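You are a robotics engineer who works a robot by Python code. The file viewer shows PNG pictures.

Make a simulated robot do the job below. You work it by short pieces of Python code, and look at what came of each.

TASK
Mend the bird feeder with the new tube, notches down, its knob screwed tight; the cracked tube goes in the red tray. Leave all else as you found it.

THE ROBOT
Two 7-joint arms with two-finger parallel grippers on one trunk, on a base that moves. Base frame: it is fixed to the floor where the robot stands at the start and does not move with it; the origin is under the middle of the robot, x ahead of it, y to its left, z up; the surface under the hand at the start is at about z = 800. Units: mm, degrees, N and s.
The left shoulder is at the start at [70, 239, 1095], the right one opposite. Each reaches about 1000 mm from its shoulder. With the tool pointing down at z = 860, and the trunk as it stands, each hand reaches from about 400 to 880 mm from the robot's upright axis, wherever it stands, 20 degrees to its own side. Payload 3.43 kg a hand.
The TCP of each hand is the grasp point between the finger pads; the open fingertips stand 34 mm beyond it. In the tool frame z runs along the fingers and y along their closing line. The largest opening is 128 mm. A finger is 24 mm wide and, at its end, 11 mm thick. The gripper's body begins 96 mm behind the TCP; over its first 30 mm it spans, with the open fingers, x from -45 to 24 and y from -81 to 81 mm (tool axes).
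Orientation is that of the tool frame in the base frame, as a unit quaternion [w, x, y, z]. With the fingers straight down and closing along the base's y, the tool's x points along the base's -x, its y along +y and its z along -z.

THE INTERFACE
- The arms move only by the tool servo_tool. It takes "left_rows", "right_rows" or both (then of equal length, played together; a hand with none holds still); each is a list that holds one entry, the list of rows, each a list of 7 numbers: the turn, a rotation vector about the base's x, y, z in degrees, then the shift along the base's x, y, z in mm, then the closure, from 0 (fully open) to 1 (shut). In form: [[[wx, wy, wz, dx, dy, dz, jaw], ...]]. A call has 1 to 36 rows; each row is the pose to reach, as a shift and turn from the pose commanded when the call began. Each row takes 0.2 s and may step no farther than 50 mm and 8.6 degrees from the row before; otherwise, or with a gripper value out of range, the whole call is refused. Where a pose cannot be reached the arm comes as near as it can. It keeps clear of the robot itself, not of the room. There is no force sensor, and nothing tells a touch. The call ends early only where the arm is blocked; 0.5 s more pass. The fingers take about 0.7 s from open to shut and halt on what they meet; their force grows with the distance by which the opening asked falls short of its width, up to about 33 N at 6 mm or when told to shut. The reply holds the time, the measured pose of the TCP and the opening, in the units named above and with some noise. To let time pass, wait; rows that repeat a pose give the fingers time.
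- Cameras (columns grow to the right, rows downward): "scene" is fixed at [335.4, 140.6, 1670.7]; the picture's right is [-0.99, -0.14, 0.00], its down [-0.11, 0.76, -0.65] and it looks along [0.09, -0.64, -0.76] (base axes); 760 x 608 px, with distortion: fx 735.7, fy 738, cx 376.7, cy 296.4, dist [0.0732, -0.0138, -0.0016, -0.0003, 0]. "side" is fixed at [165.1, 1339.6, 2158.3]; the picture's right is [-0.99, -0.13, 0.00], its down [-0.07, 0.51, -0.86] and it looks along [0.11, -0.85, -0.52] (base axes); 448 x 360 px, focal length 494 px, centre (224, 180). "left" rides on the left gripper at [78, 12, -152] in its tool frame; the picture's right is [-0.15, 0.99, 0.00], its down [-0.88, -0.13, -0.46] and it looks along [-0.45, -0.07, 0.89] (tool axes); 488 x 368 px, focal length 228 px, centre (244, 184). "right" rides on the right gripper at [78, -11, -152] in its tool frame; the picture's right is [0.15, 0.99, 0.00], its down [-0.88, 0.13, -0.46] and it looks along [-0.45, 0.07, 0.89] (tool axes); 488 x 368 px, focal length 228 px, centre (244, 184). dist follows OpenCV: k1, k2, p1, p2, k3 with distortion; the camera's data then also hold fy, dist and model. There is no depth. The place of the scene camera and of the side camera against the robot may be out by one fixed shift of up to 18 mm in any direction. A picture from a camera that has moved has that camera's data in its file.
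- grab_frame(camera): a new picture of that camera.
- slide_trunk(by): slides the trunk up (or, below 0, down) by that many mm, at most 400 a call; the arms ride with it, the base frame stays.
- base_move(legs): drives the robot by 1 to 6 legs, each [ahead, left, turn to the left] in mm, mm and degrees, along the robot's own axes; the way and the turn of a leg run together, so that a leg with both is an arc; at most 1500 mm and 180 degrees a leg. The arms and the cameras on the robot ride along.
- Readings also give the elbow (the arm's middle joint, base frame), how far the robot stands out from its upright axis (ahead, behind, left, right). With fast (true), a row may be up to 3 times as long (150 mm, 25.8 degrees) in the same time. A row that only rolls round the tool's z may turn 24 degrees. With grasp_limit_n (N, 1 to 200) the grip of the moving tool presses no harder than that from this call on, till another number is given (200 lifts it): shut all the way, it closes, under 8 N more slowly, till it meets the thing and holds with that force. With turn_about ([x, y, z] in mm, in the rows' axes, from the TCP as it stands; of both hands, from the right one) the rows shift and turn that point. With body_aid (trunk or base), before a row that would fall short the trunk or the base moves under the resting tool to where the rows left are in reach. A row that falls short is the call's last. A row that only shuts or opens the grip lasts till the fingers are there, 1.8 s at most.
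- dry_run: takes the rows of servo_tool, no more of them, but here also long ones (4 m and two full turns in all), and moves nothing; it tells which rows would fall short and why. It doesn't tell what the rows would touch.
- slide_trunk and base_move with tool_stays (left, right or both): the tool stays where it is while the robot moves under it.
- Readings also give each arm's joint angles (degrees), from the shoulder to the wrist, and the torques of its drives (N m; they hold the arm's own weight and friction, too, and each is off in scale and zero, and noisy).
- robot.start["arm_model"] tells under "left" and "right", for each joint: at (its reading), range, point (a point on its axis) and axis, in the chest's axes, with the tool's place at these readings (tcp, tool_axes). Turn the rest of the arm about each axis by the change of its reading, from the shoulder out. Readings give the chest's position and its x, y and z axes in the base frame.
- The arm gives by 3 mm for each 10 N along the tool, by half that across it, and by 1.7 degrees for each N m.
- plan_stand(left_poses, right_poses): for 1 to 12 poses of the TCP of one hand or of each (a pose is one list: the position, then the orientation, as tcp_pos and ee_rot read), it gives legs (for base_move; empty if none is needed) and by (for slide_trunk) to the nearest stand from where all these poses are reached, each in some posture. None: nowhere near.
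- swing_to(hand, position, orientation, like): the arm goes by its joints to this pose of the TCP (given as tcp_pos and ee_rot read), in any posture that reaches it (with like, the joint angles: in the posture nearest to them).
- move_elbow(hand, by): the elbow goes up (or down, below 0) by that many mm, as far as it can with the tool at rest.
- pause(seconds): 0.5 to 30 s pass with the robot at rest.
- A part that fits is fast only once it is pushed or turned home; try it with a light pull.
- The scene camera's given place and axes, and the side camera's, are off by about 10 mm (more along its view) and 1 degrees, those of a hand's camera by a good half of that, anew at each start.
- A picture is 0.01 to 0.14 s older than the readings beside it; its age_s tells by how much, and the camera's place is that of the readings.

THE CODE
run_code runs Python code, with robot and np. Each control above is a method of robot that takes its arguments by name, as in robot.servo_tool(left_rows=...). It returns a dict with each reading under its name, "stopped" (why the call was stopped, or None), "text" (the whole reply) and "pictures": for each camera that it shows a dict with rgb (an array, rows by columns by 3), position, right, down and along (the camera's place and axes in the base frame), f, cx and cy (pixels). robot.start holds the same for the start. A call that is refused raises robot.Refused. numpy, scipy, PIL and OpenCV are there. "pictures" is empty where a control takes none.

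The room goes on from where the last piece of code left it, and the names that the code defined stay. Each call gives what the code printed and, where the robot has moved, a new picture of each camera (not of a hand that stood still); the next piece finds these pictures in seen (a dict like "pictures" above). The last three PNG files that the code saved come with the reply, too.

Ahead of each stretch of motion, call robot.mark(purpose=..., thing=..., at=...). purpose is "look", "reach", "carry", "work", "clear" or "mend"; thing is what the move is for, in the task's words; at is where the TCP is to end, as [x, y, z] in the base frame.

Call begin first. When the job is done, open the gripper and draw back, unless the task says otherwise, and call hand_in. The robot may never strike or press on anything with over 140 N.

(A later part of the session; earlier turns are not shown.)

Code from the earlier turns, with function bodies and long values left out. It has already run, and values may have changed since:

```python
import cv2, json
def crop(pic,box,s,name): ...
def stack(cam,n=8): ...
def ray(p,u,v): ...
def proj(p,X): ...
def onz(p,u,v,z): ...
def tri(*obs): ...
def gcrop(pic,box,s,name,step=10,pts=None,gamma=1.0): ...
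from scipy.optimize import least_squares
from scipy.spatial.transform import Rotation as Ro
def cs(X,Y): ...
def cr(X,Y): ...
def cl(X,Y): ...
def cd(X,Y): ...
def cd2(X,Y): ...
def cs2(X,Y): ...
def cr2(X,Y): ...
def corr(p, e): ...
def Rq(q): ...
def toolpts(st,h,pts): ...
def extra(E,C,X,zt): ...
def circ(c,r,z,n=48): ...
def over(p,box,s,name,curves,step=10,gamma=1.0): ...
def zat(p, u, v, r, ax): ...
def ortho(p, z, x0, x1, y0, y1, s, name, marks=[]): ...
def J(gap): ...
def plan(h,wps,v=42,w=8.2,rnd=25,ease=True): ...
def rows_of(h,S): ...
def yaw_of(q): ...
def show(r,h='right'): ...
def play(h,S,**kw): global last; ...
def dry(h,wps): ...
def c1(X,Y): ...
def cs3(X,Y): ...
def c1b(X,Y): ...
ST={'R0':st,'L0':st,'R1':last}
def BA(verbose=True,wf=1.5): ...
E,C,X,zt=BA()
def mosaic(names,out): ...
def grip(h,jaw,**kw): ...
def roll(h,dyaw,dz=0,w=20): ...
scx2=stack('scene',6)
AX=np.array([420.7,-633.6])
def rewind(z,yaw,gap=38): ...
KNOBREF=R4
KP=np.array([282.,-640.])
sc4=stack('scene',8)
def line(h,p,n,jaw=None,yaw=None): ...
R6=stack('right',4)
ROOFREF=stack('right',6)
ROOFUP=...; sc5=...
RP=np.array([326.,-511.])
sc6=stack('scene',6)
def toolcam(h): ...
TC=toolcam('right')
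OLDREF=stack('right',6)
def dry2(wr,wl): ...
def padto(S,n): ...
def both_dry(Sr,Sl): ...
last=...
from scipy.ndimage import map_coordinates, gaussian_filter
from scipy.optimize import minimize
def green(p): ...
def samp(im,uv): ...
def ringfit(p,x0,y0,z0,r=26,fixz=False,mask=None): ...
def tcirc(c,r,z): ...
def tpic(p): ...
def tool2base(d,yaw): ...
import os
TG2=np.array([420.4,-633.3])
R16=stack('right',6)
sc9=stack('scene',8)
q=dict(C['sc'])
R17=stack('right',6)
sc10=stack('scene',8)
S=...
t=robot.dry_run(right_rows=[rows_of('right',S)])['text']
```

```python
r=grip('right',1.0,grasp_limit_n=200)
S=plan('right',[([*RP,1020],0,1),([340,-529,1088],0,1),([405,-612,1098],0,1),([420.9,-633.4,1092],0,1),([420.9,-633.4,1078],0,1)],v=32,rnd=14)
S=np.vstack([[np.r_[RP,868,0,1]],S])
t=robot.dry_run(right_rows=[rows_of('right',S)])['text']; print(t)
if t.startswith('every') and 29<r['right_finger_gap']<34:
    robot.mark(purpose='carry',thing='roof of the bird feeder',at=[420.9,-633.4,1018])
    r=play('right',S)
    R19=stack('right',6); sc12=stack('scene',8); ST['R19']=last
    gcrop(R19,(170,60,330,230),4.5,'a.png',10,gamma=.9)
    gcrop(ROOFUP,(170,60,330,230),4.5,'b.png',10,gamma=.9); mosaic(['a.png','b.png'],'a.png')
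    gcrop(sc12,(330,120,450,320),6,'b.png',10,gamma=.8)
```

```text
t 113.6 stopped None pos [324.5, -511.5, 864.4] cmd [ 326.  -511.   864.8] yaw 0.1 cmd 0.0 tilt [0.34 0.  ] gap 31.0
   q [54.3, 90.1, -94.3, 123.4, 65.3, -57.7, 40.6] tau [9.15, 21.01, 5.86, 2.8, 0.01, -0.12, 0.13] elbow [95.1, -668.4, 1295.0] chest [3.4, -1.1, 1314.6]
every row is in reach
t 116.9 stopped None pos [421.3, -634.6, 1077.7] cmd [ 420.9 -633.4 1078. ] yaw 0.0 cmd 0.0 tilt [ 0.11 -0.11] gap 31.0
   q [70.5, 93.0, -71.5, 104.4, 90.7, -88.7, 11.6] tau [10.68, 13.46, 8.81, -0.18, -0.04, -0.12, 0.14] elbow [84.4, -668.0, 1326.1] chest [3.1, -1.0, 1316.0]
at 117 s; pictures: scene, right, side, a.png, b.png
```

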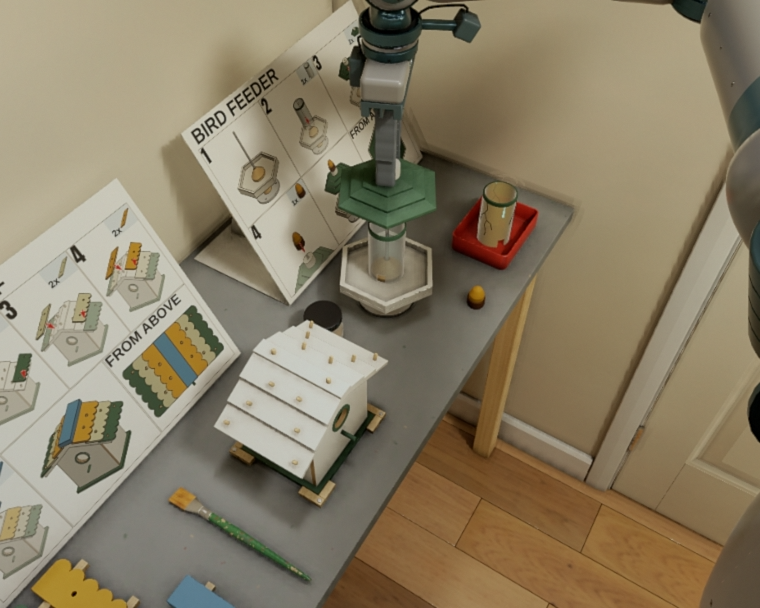

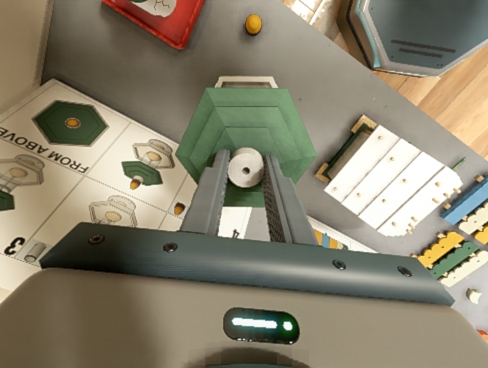

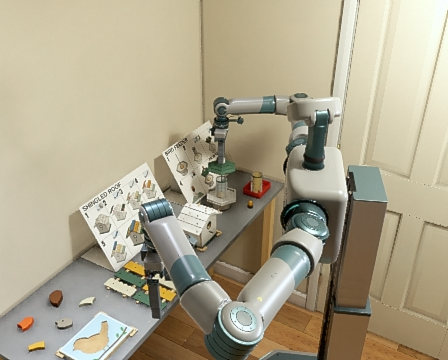

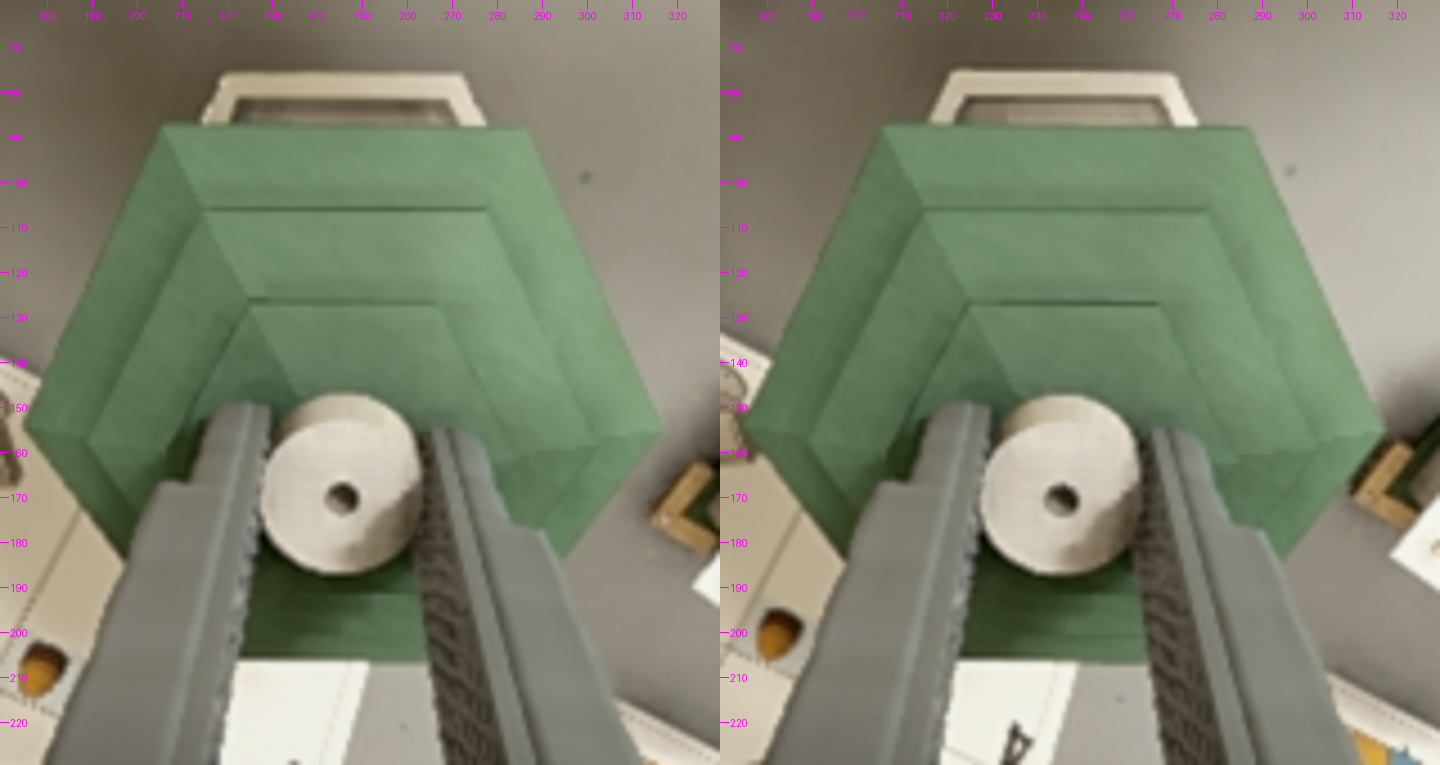

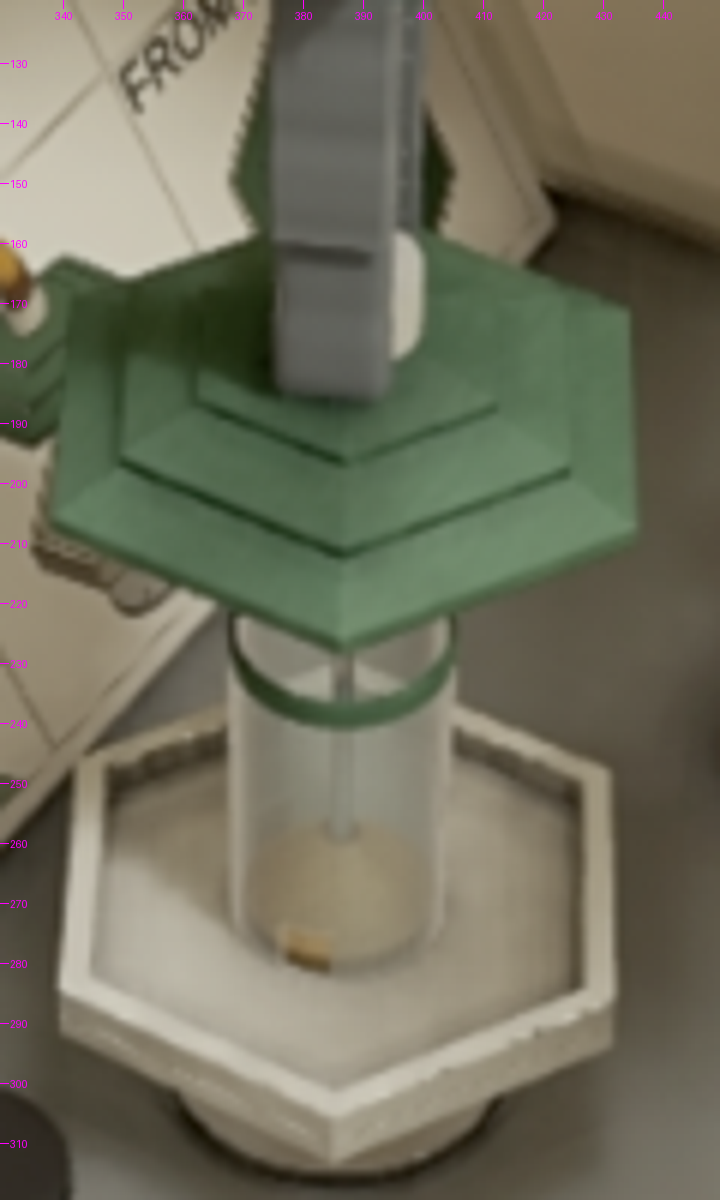

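```python
def gray(p): return cv2.cvtColor(p['rgb'],cv2.COLOR_RGB2GRAY).astype(float)
def norm(a): a=a-a.mean(); return a/np.sqrt((a*a).mean())
def hp(p,s=1.0): g=gray(p); return gaussian_filter(g,.6)-gaussian_filter(g,3.0)
# scene: roof surface shift between the seated picture and now
def roofpts():
    P=[]
    for k in range(6):
        a,b=np.radians(97.5+60*k),np.radians(157.5+60*k)
        for r_ in np.arange(34,79,1.0):
            for t in np.linspace(0,1,40):
                v=r_*((1-t)*np.array([np.cos(a),np.sin(a)])+t*np.array([np.cos(b),np.sin(b)]))
                if v[1]>18 and r_<76: P.append([421+v[0],-634.2+v[1],955+(74-r_)*0.54])
    return np.array(P)
RPTS=roofpts()
def roofshift(ref,new,dz):
    a=norm(samp(hp(ref),proj(C['sc'],RPTS))); h=hp(new)
    s=minimize(lambda v:-np.mean(a*norm(samp(h,proj(C['sc'],RPTS+[v[0],v[1],dz])))),[0,0],method='Nelder-Mead',options=dict(initial_simplex=[[0,0],[1,0],[0,1]]))
    return s.x.round(2),round(s.fun,2)
print('scene: now',roofshift(sc4,sc12,59.7),' lifted before',roofshift(sc4,sc5,87.5))
# hand camera: static table-plane + dish, pose of the tool relative to the reference view
def relpose(ref,zref,new,znew,regions,free=(0,1,2,3,4,5)):
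    Ps=[];A=[];hr=hp(ref);hn=hp(new)
    for (u0,v0,u1,v1),z in regions:
        U,V=np.meshgrid(np.arange(u0,u1,1.)+.5,np.arange(v0,v1,1.)+.5); uv=np.stack([U.ravel(),V.ravel()],1)
        P=np.array([onz(TC,u,v,zref-z) for u,v in uv]); Ps.append(P); A.append(norm(samp(hr,uv)))
    def f(x):
        R_=Ro.from_rotvec(np.radians(x[3:])); 
        r=[(norm(samp(hn,proj(TC,R_.apply(P)+x[:3]+[0,0,znew-zref])))-a)/np.sqrt(len(a)) for P,a in zip(Ps,A)]
        return np.concatenate(r+[x[3:]*.3,[x[2]*.03]])
    s=least_squares(f,np.zeros(6),diff_step=None,x_scale=[1,1,1,.1,.1,.1]); x=s.x
    rod=Ro.from_rotvec(np.radians(x[3:])).apply([0,0,zref-1005])+x[:3]
    return x.round(2),'rod tip moved in tool xy',rod[:2].round(2),[round(float(np.sum((norm(samp(hn,proj(TC,Ro.from_rotvec(np.radians(x[3:])).apply(P)+x[:3]+[0,0,znew-zref])))-a)**2)/len(a)),2) for P,a in zip(Ps,A)]
reg=[((208,74,283,84),867),((300,94,316,110),800),((240,2,272,34),815),((10,95,150,190),830)]
print('now   ',relpose(ROOFREF,1018,R19,1077.7,reg[:3]))
print('before',relpose(ROOFREF,1018,ROOFUP,1105.5,reg[:3]))
gcrop(ROOFREF,(170,0,330,130),6,'a.png')
```

```text
scene: now (array([ 0.59, -2.2 ]), np.float64(-0.9))  lifted before (array([ 0.3 , -1.97]), np.float64(-0.86))
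now    (array([ 0.7 , -0.54,  0.05, -0.07, -0.03,  0.06]), 'rod tip moved in tool xy', array([ 0.69, -0.53]), [0.04, 0.3, 0.36])
before (array([ 1.17, -0.39,  1.48, -0.22, -0.29, -0.16]), 'rod tip moved in tool xy', array([ 1.11, -0.34]), [0.06, 1.38, 0.19])
at 117 s; pictures: a.png
```

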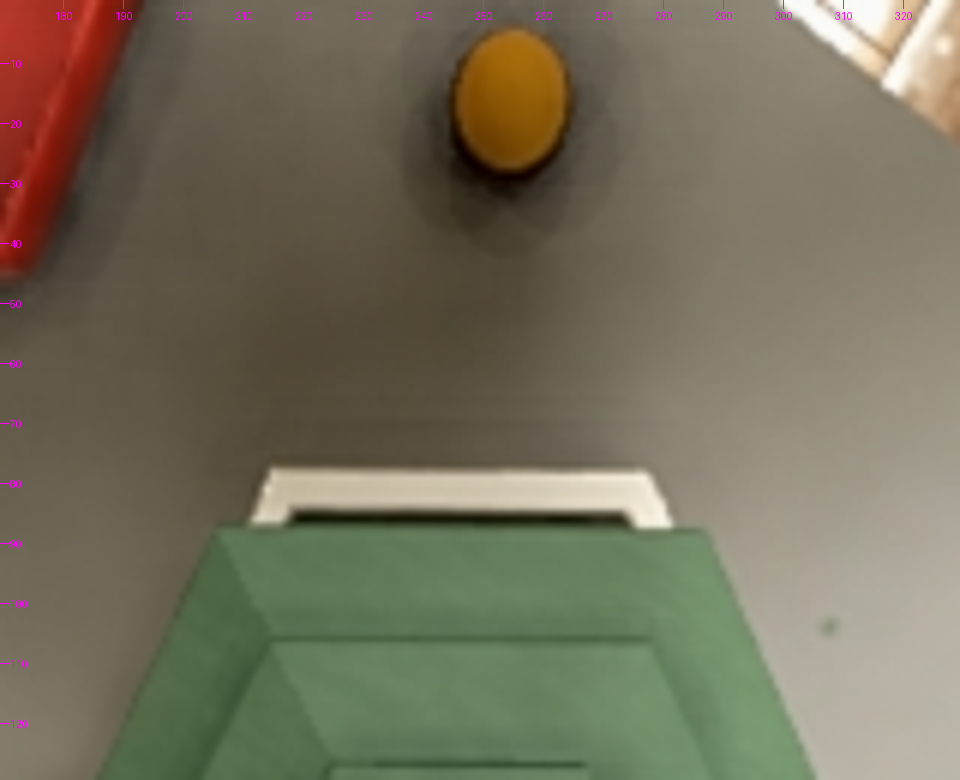

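```python
RX=np.array([420.4,-632.8])
r=play('right',np.array([np.r_[RX,z,0,1] for z in (1075,1072,1069,1066,1063)]))
lag=r['right_tcp_pos'][2]-1063; print('lag',lag)
if lag<2.2:
    r=play('right',np.array([np.r_[RX,z,0,1] for z in (1058,1051,1043,1035,1028,1022,1018,1015.5)]))
R20=stack('right',6); sc13=stack('scene',8)
gcrop(R20,(215,135,280,205),10,'a.png',5,gamma=.9)
gcrop(ROOFREF,(215,135,280,205),10,'b.png',5,gamma=.9); mosaic(['a.png','b.png'],'a.png')
gcrop(sc13,(330,160,450,320),6,'b.png',10,gamma=.8)
print(roofshift(sc4,sc13,r['right_tcp_pos'][2]-1018), roofshift(sc4,sc13,0))
```

```text
t 118.4 stopped None pos [420.4, -632.7, 1063.1] cmd [ 420.4 -632.8 1063. ] yaw 0.0 cmd 0.0 tilt [ 0.11 -0.11] gap 31.0
   q [69.1, 93.0, -72.5, 104.7, 90.2, -86.3, 11.8] tau [10.93, 16.15, 8.84, -0.43, 0.13, -0.17, 0.11] elbow [82.1, -670.5, 1324.2] chest [3.1, -1.0, 1316.0]
lag 0.09999999999990905
t 120.2 stopped None pos [420.5, -632.0, 1016.9] cmd [ 420.4 -632.8 1015.5] yaw 0.0 cmd 0.0 tilt [0.11 0.  ] gap 31.0
   q [65.1, 92.3, -75.6, 104.0, 88.4, -79.4, 11.9] tau [9.97, 16.44, 6.95, -0.19, 0.07, -0.32, 0.06] elbow [85.7, -669.3, 1315.9] chest [3.1, -0.7, 1316.1]
(array([ 0.24, -0.87]), np.float64(-0.96)) (array([0.06, 0.21]), np.float64(-0.96))
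at 120 s; pictures: scene, right, side, a.png, b.png
```

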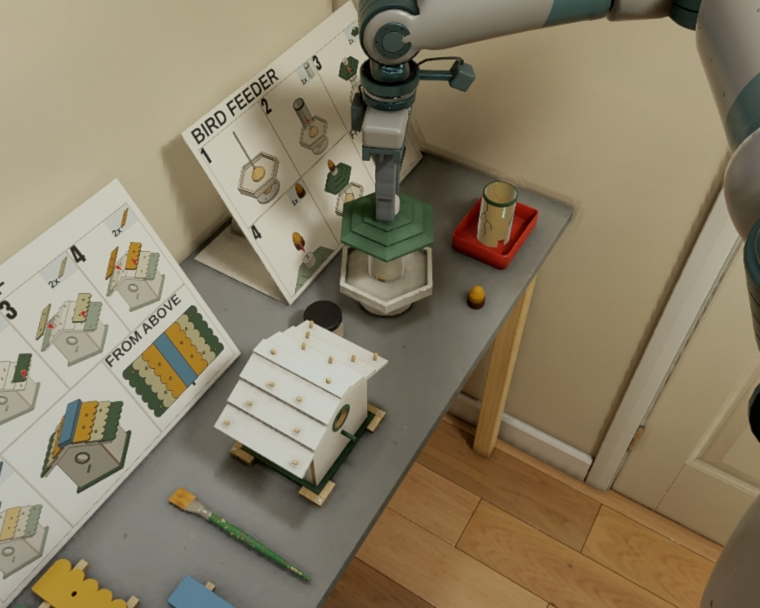

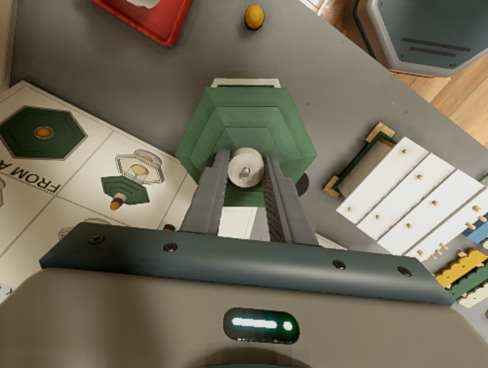

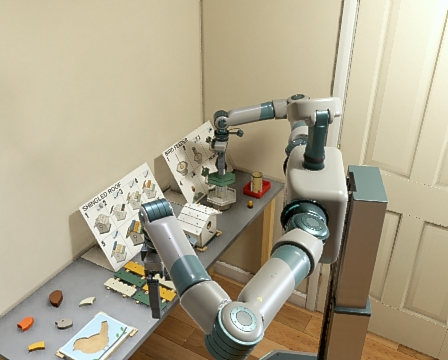

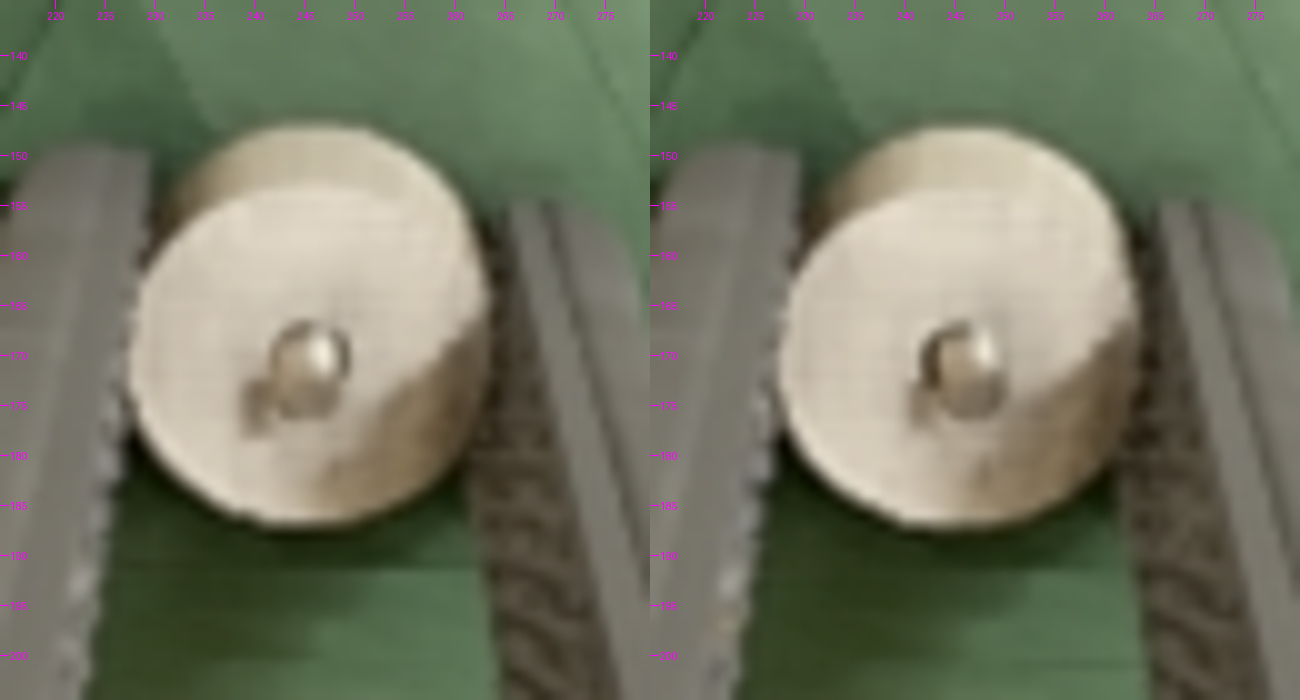

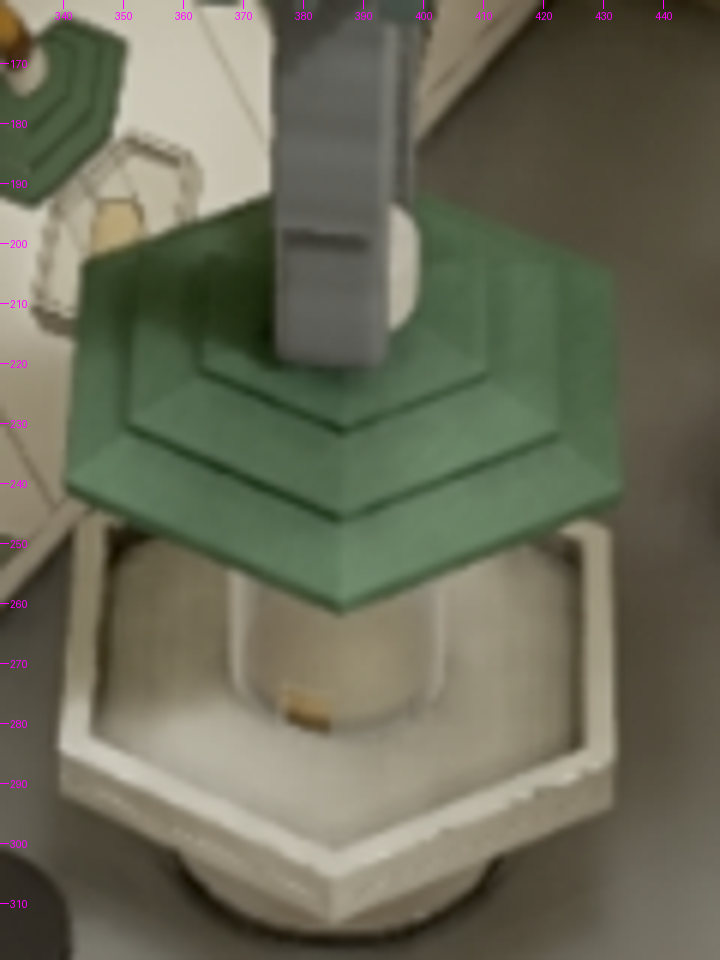

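```python
robot.mark(purpose='clear',thing='roof of the bird feeder',at=[*RX,1055])
r=play('right',np.array([np.r_[RX,1017,0,J(40)],np.r_[RX,1019,0,J(50)]]))
S=plan('right',[([*RX,1056],0,J(52)),([385,-635,1060],0,J(52)),([300,-639,1035],0,J(50)),([*KP,950],0,J(50)),([*KP,836.8],0,J(46))],v=38,rnd=14)
t=robot.dry_run(right_rows=[rows_of('right',S)])['text']; print(t)
if t.startswith('every'):
    robot.mark(purpose='reach',thing='knob of the bird feeder',at=[*KP,836.8])
    r=play('right',S)
    R21=stack('right',6); sc14=stack('scene',8)
    gcrop(R21,(215,135,280,200),10,'a.png',5,gamma=.8)
    gcrop(R6,(215,135,280,200),10,'b.png',5,gamma=.8); mosaic(['a.png','b.png'],'a.png')
    gcrop(sc14,(335,175,440,320),6,'b.png',10,gamma=.8);gcrop(sc4,(335,175,440,320),6,'c.png',10,gamma=.8); mosaic(['b.png','c.png'],'b.png'); os.remove('c.png')
    print(roofshift(sc4,sc14,0))
```

```text
t 120.9 stopped None pos [419.4, -633.5, 1019.8] cmd [ 420.4 -632.8 1019. ] yaw 0.0 cmd 0.0 tilt [0. 0.] gap 50.1
   q [65.1, 92.5, -75.4, 104.0, 88.4, -79.6, 11.9] tau [11.59, 17.21, 9.33, -0.01, 0.11, -0.36, 0.03] elbow [82.7, -667.3, 1318.4] chest [2.9, -0.7, 1316.0]
every row is in reach
t 123.8 stopped None pos [280.4, -637.8, 836.3] cmd [ 282.  -640.   836.8] yaw -0.1 cmd 0.0 tilt [0.34 0.11] gap 47.1
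   q [59.3, 97.1, -105.9, 107.5, 77.2, -45.1, 15.2] tau [5.82, 19.34, 5.05, 0.17, 0.07, -0.23, 0.28] elbow [47.8, -667.4, 1319.9] chest [2.6, -0.9, 1315.8]
(array([0.06, 0.42]), np.float64(-0.99))
at 124 s; pictures: scene, right, side, a.png, b.png
```

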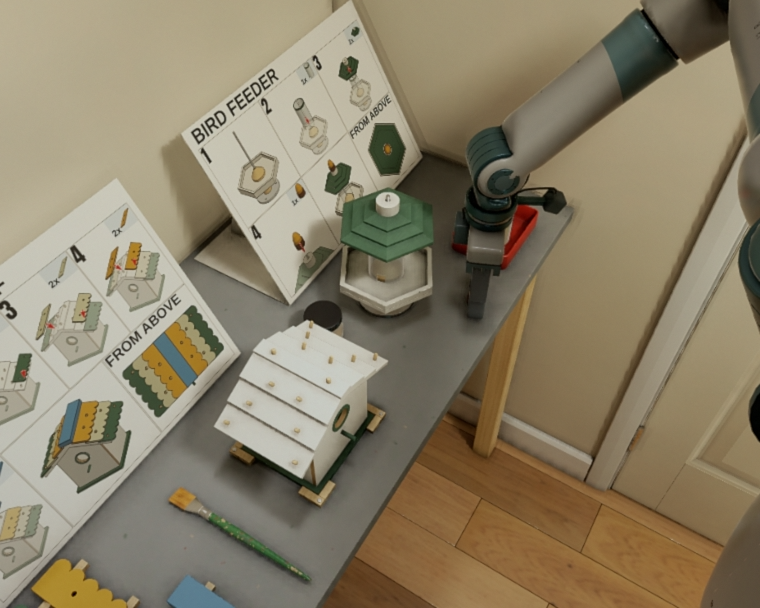

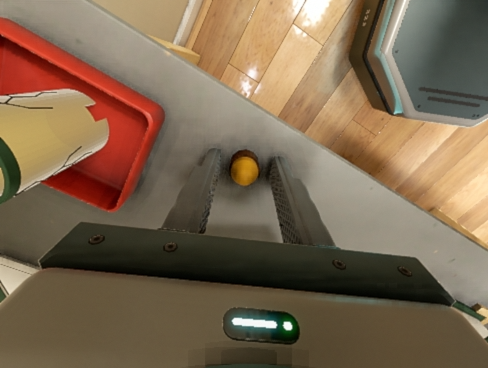

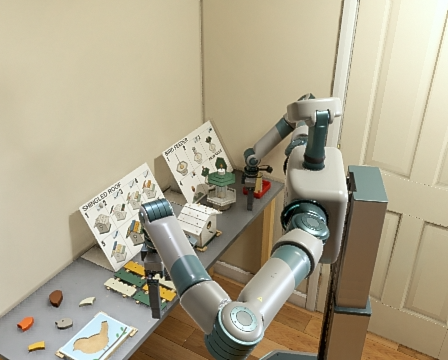

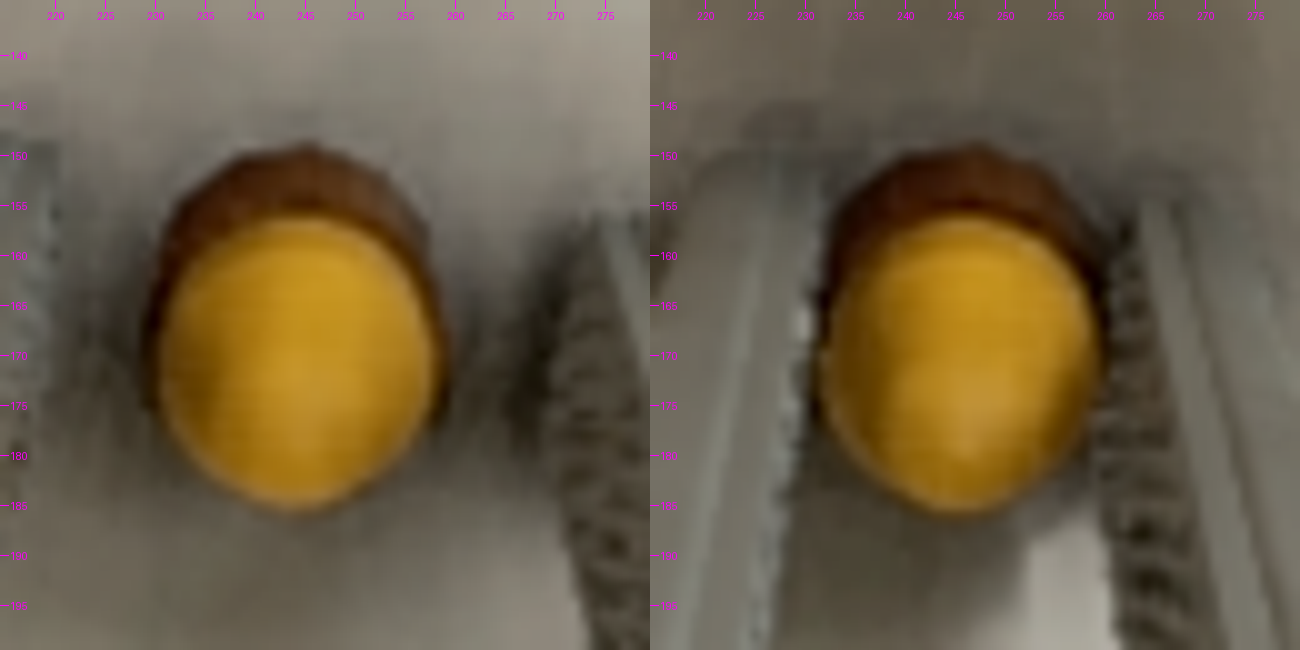

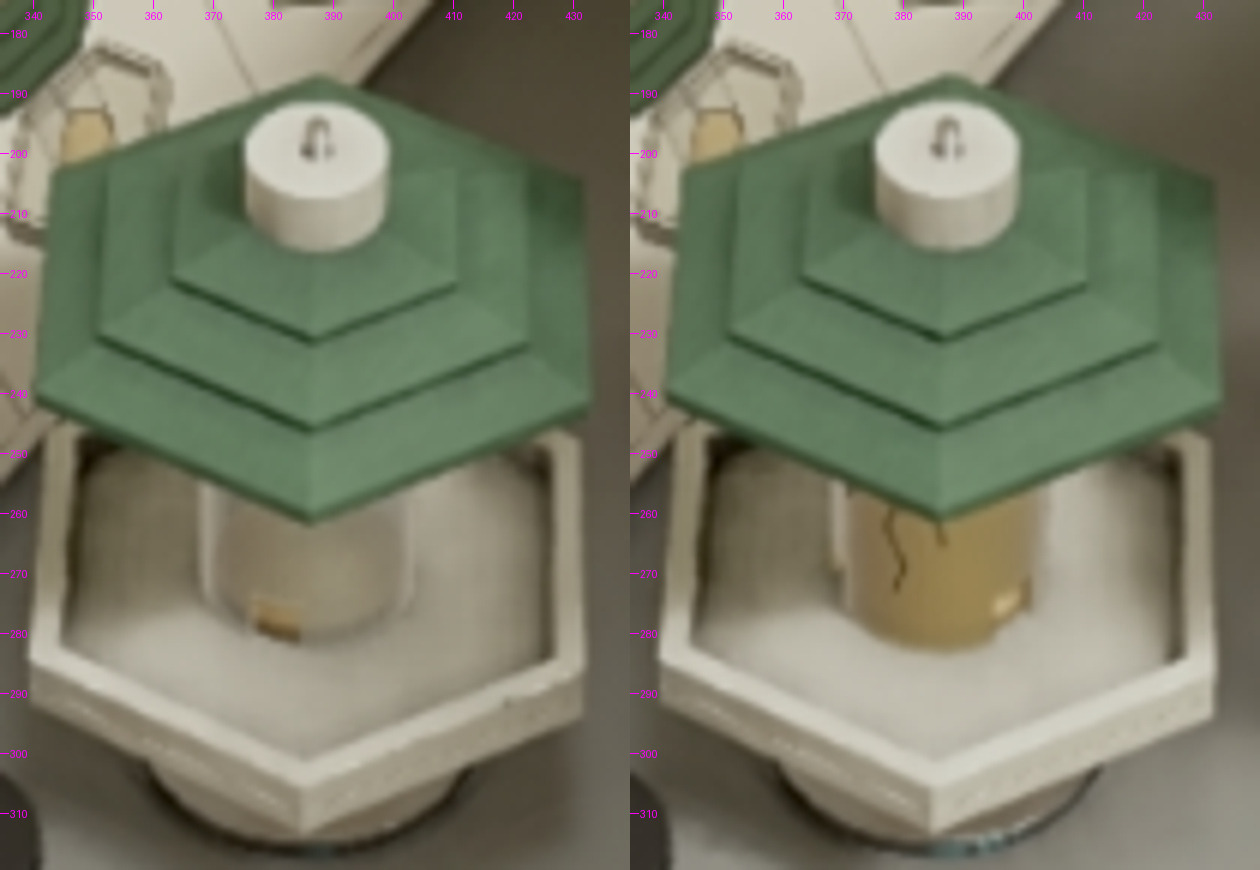

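```python
KP2=KP+[0,-1.0]
r=play('right',np.array([np.r_[KP2,836.8,0,J(36)]])); r=grip('right',1.0)
AX=np.array([420.7,-633.2])
S=plan('right',[([*KP2,940],8,1),([300,-639,1052],92,1),([*AX,1066],168,1),([*AX,1047],175,1)],v=36,rnd=12)
t=robot.dry_run(right_rows=[rows_of('right',S)])['text']; print(len(S),t)
dry('right',[([*KP2,940],8,1),([300,-639,1052],92,1),([*AX,1066],168,1),([*AX,1040],175,1),([*AX,1040],90,1),([*AX,1040],0,1),([*AX,1040],-90,1),([*AX,1040],-150,1),([*AX,1040],-160,1),([*AX,1040],-168,1)])
if t.startswith('every') and 24<r['right_finger_gap']<29:
    robot.mark(purpose='carry',thing='knob of the bird feeder',at=[*AX,1040])
    r=play('right',S)
    R22=stack('right',6); sc15=stack('scene',8)
    gcrop(R22,(215,125,280,200),10,'a.png',5,gamma=.8)
    gcrop(KNOBREF,(215,125,280,200),10,'b.png',5,gamma=.8); mosaic(['a.png','b.png'],'a.png')
    gcrop(sc15,(360,160,420,225),14,'b.png',5,gamma=.8)
```

```text
t 124.3 stopped None pos [280.9, -639.2, 836.7] cmd [ 282.  -641.   836.8] yaw -0.0 cmd 0.0 tilt [-0.11 -0.11] gap 35.9
   q [59.3, 97.2, -106.0, 107.4, 77.3, -44.5, 15.0] tau [4.73, 20.87, 4.47, 0.52, 0.13, -0.25, 0.07] elbow [44.9, -668.6, 1320.7] chest [2.2, 0.1, 1313.8]
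t 124.9 stopped None pos [280.6, -640.2, 837.4] cmd [ 282.  -641.   836.8] yaw -0.0 cmd 0.0 tilt [-0.11 -0.23] gap 26.5
   q [59.2, 97.2, -106.0, 107.2, 77.5, -44.5, 14.7] tau [5.72, 19.8, 5.52, -0.02, 0.1, -0.3, 0.24] elbow [44.9, -668.6, 1320.7] chest [2.3, 0.0, 1313.8]
26 every row is in reach
every row is in reach
t 130.6 stopped None pos [420.3, -634.1, 1048.5] cmd [ 420.7 -633.2 1047. ] yaw 175.0 cmd 175.0 tilt [ 0.23 -0.01] gap 26.5
   q [65.3, 92.7, -70.7, 104.1, 89.8, -84.6, -163.3] tau [10.57, 16.0, 9.14, 0.74, -0.05, -0.18, 0.1] elbow [82.5, -667.8, 1318.1] chest [3.5, -0.3, 1311.7]
at 131 s; pictures: scene, right, side, a.png, b.png
```

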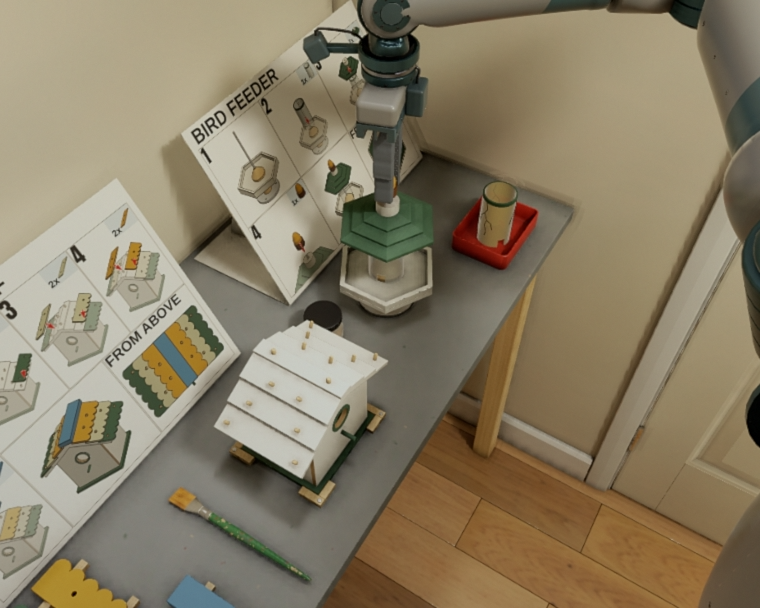

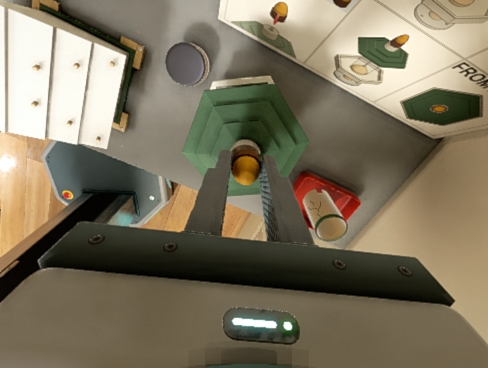

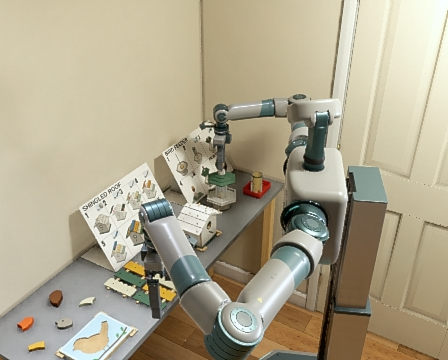

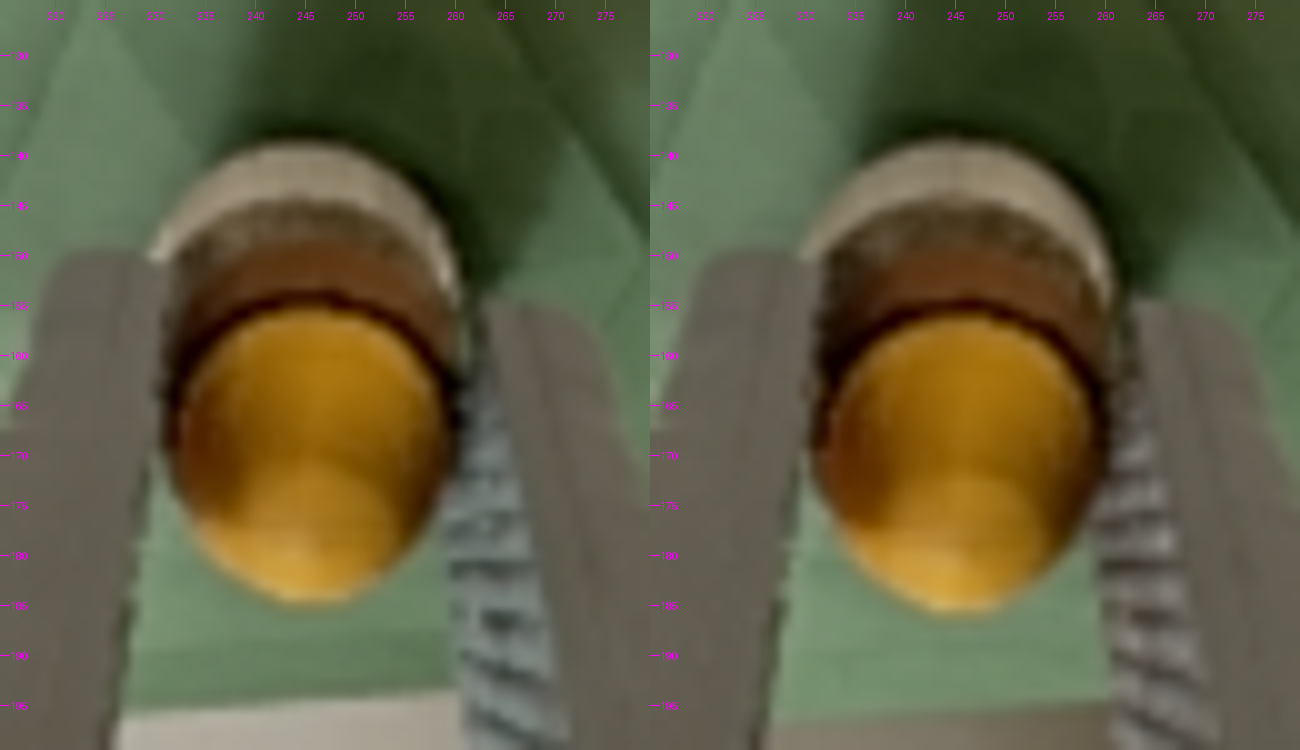

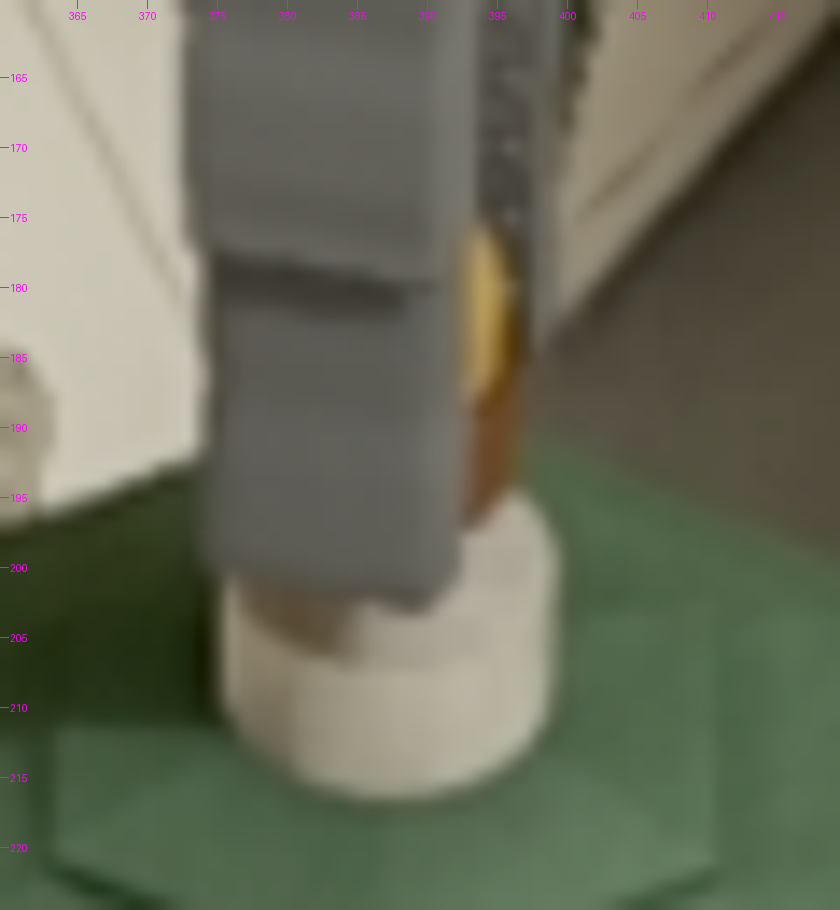

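```python
reg2=[((215,72,277,82),867),((162,38,200,86),843),((20,30,110,125),905),((330,30,440,125),840)]
print('hand cam vs freed pose',relpose(KNOBREF,1043,R22,1047.6,reg2[:3]))
# scene: finger body shift vs threaded pose
def imshift(a,b,box,g):
    U,V=np.meshgrid(np.arange(box[0],box[2],1.)+.5,np.arange(box[1],box[3],1.)+.5); uv=np.stack([U.ravel(),V.ravel()],1)
    A=norm(samp(hp(a),uv)); h=hp(b)
    s=minimize(lambda v:-np.mean(A*norm(samp(h,uv+v))),g,method='Nelder-Mead',options=dict(initial_simplex=np.array(g)+[[0,0],[1,0],[0,1]])); return s.x.round(2),round(s.fun,2)
print(imshift(scx2,sc15,(378,172,398,196),[-1,-7]))
p0=np.array([420.6,-633.5,1015.]); 
for d in ([1,0,0],[0,1,0],[0,0,12]): print(d,(proj(C['sc'],p0+d)-proj(C['sc'],p0)).round(2))
```

```text
hand cam vs freed pose (array([-1.67, -0.07,  0.01, -0.04, -0.02, -0.19]), 'rod tip moved in tool xy', array([-1.69, -0.04]), [0.09, 0.09, 0.05])
(array([-1.  , -7.35]), np.float64(-0.92))
[1, 0, 0] [[-0.73 -0.08]]
[0, 1, 0] [[-0.11  0.49]]
[0, 0, 12] [[ 0.13 -6.89]]
at 131 s; pictures: none, as the robot has not moved
```

```python
AX=np.array([419.0,-632.7])
r=play('right',np.array([np.r_[AX,z,175,1] for z in (1045.5,1043,1040.5,1038.5,1037)]))
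R23=stack('right',6); sc16=stack('scene',8)
print('hand cam vs freed pose',relpose(KNOBREF,1043,R23,1040,reg2[:3]))
print(imshift(scx2,sc16,(378,172,398,196),[0,-3]))
gcrop(R23,(215,125,280,200),10,'a.png',5,gamma=.8)
gcrop(sc16,(360,160,420,225),14,'b.png',5,gamma=.8)
```

```text
t 131.7 stopped None pos [419.1, -633.2, 1041.7] cmd [ 419.  -632.7 1037. ] yaw 175.0 cmd 175.0 tilt [0.12 0.11] gap 26.5
   q [64.5, 92.9, -71.2, 104.5, 89.4, -83.2, -163.0] tau [8.33, 16.83, 5.03, 0.28, 0.56, -0.54, 0.18] elbow [86.1, -672.3, 1318.2] chest [2.4, 0.5, 1311.9]
hand cam vs freed pose (array([ 0.36,  0.57,  0.22,  0.12, -0.13, -0.24]), 'rod tip moved in tool xy', array([0.27, 0.49]), [0.06, 0.06, 0.04])
(array([ 0.16, -2.45]), np.float64(-0.96))
at 132 s; pictures: scene, right, side, a.png, b.png
```

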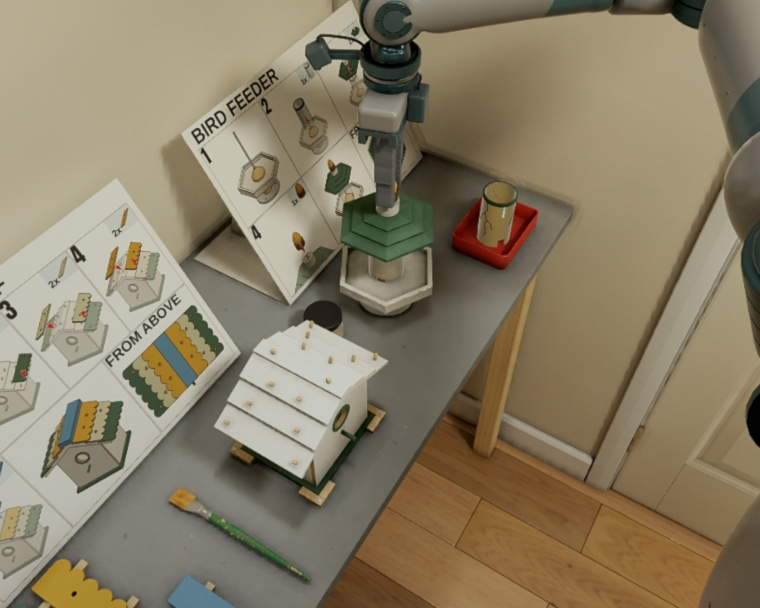

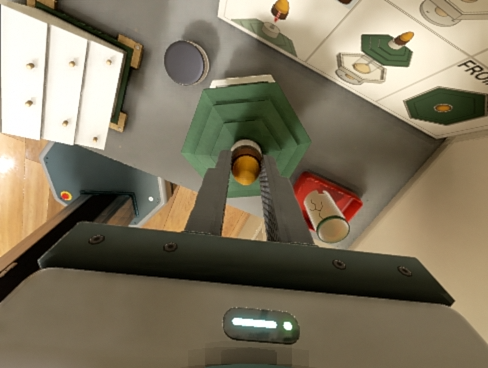

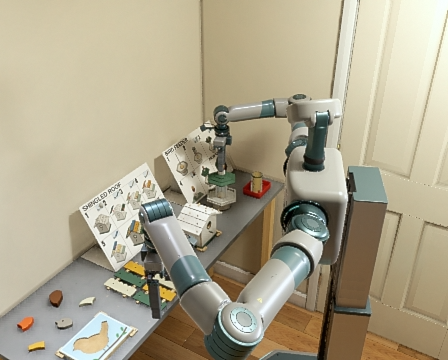

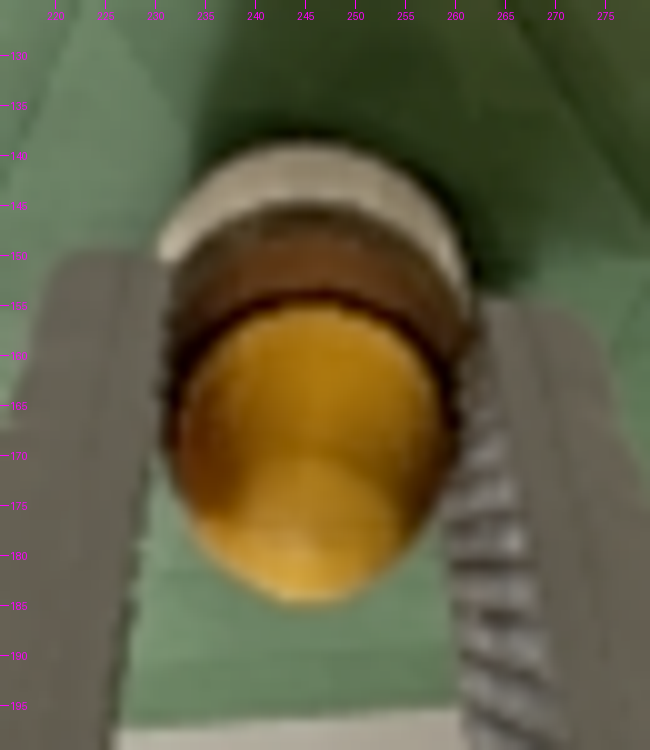

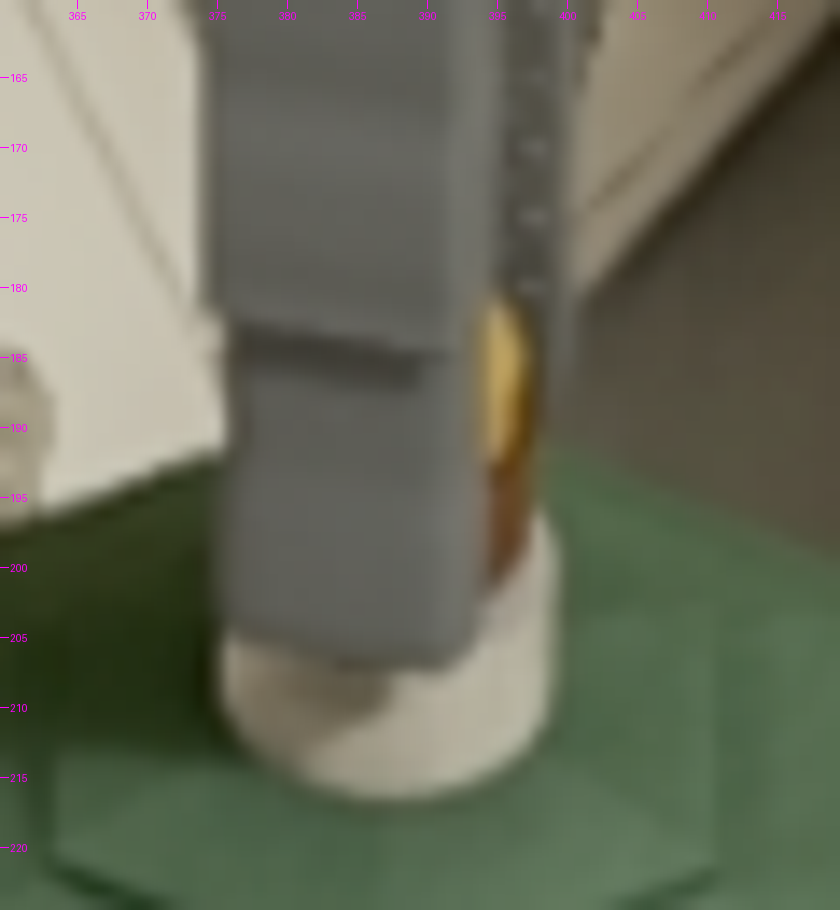

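```python
S=roll('right',-330,-0.7,w=18)
t=robot.dry_run(right_rows=[rows_of('right',S)])['text']; print(len(S),t)
if t.startswith('every'):
    robot.mark(purpose='work',thing='knob of the bird feeder (screw on)',at=[*AX,1038.5])
    r=play('right',S)
    R24=stack('right',6); sc17=stack('scene',8)
    gcrop(R24,(215,125,280,200),10,'a.png',5,gamma=.8)
    gcrop(sc17,(360,160,420,225),14,'b.png',5,gamma=.8)
    print(roofshift(sc4,sc17,0))
```

```text
20 every row is in reach
t 136.1 stopped None pos [419.9, -632.5, 1040.2] cmd [ 419.  -632.7 1036.3] yaw -154.9 cmd -155.0 tilt [-0.3   0.29] gap 26.5
   q [53.0, 93.4, -60.7, 104.8, 89.6, -81.8, 166.9] tau [5.72, 21.93, 4.57, 0.86, 0.71, -0.97, 0.23] elbow [82.5, -667.1, 1322.0] chest [2.0, -0.8, 1312.0]
(array([0.04, 0.4 ]), np.float64(-0.97))
at 136 s; pictures: scene, right, side, a.png, b.png
```

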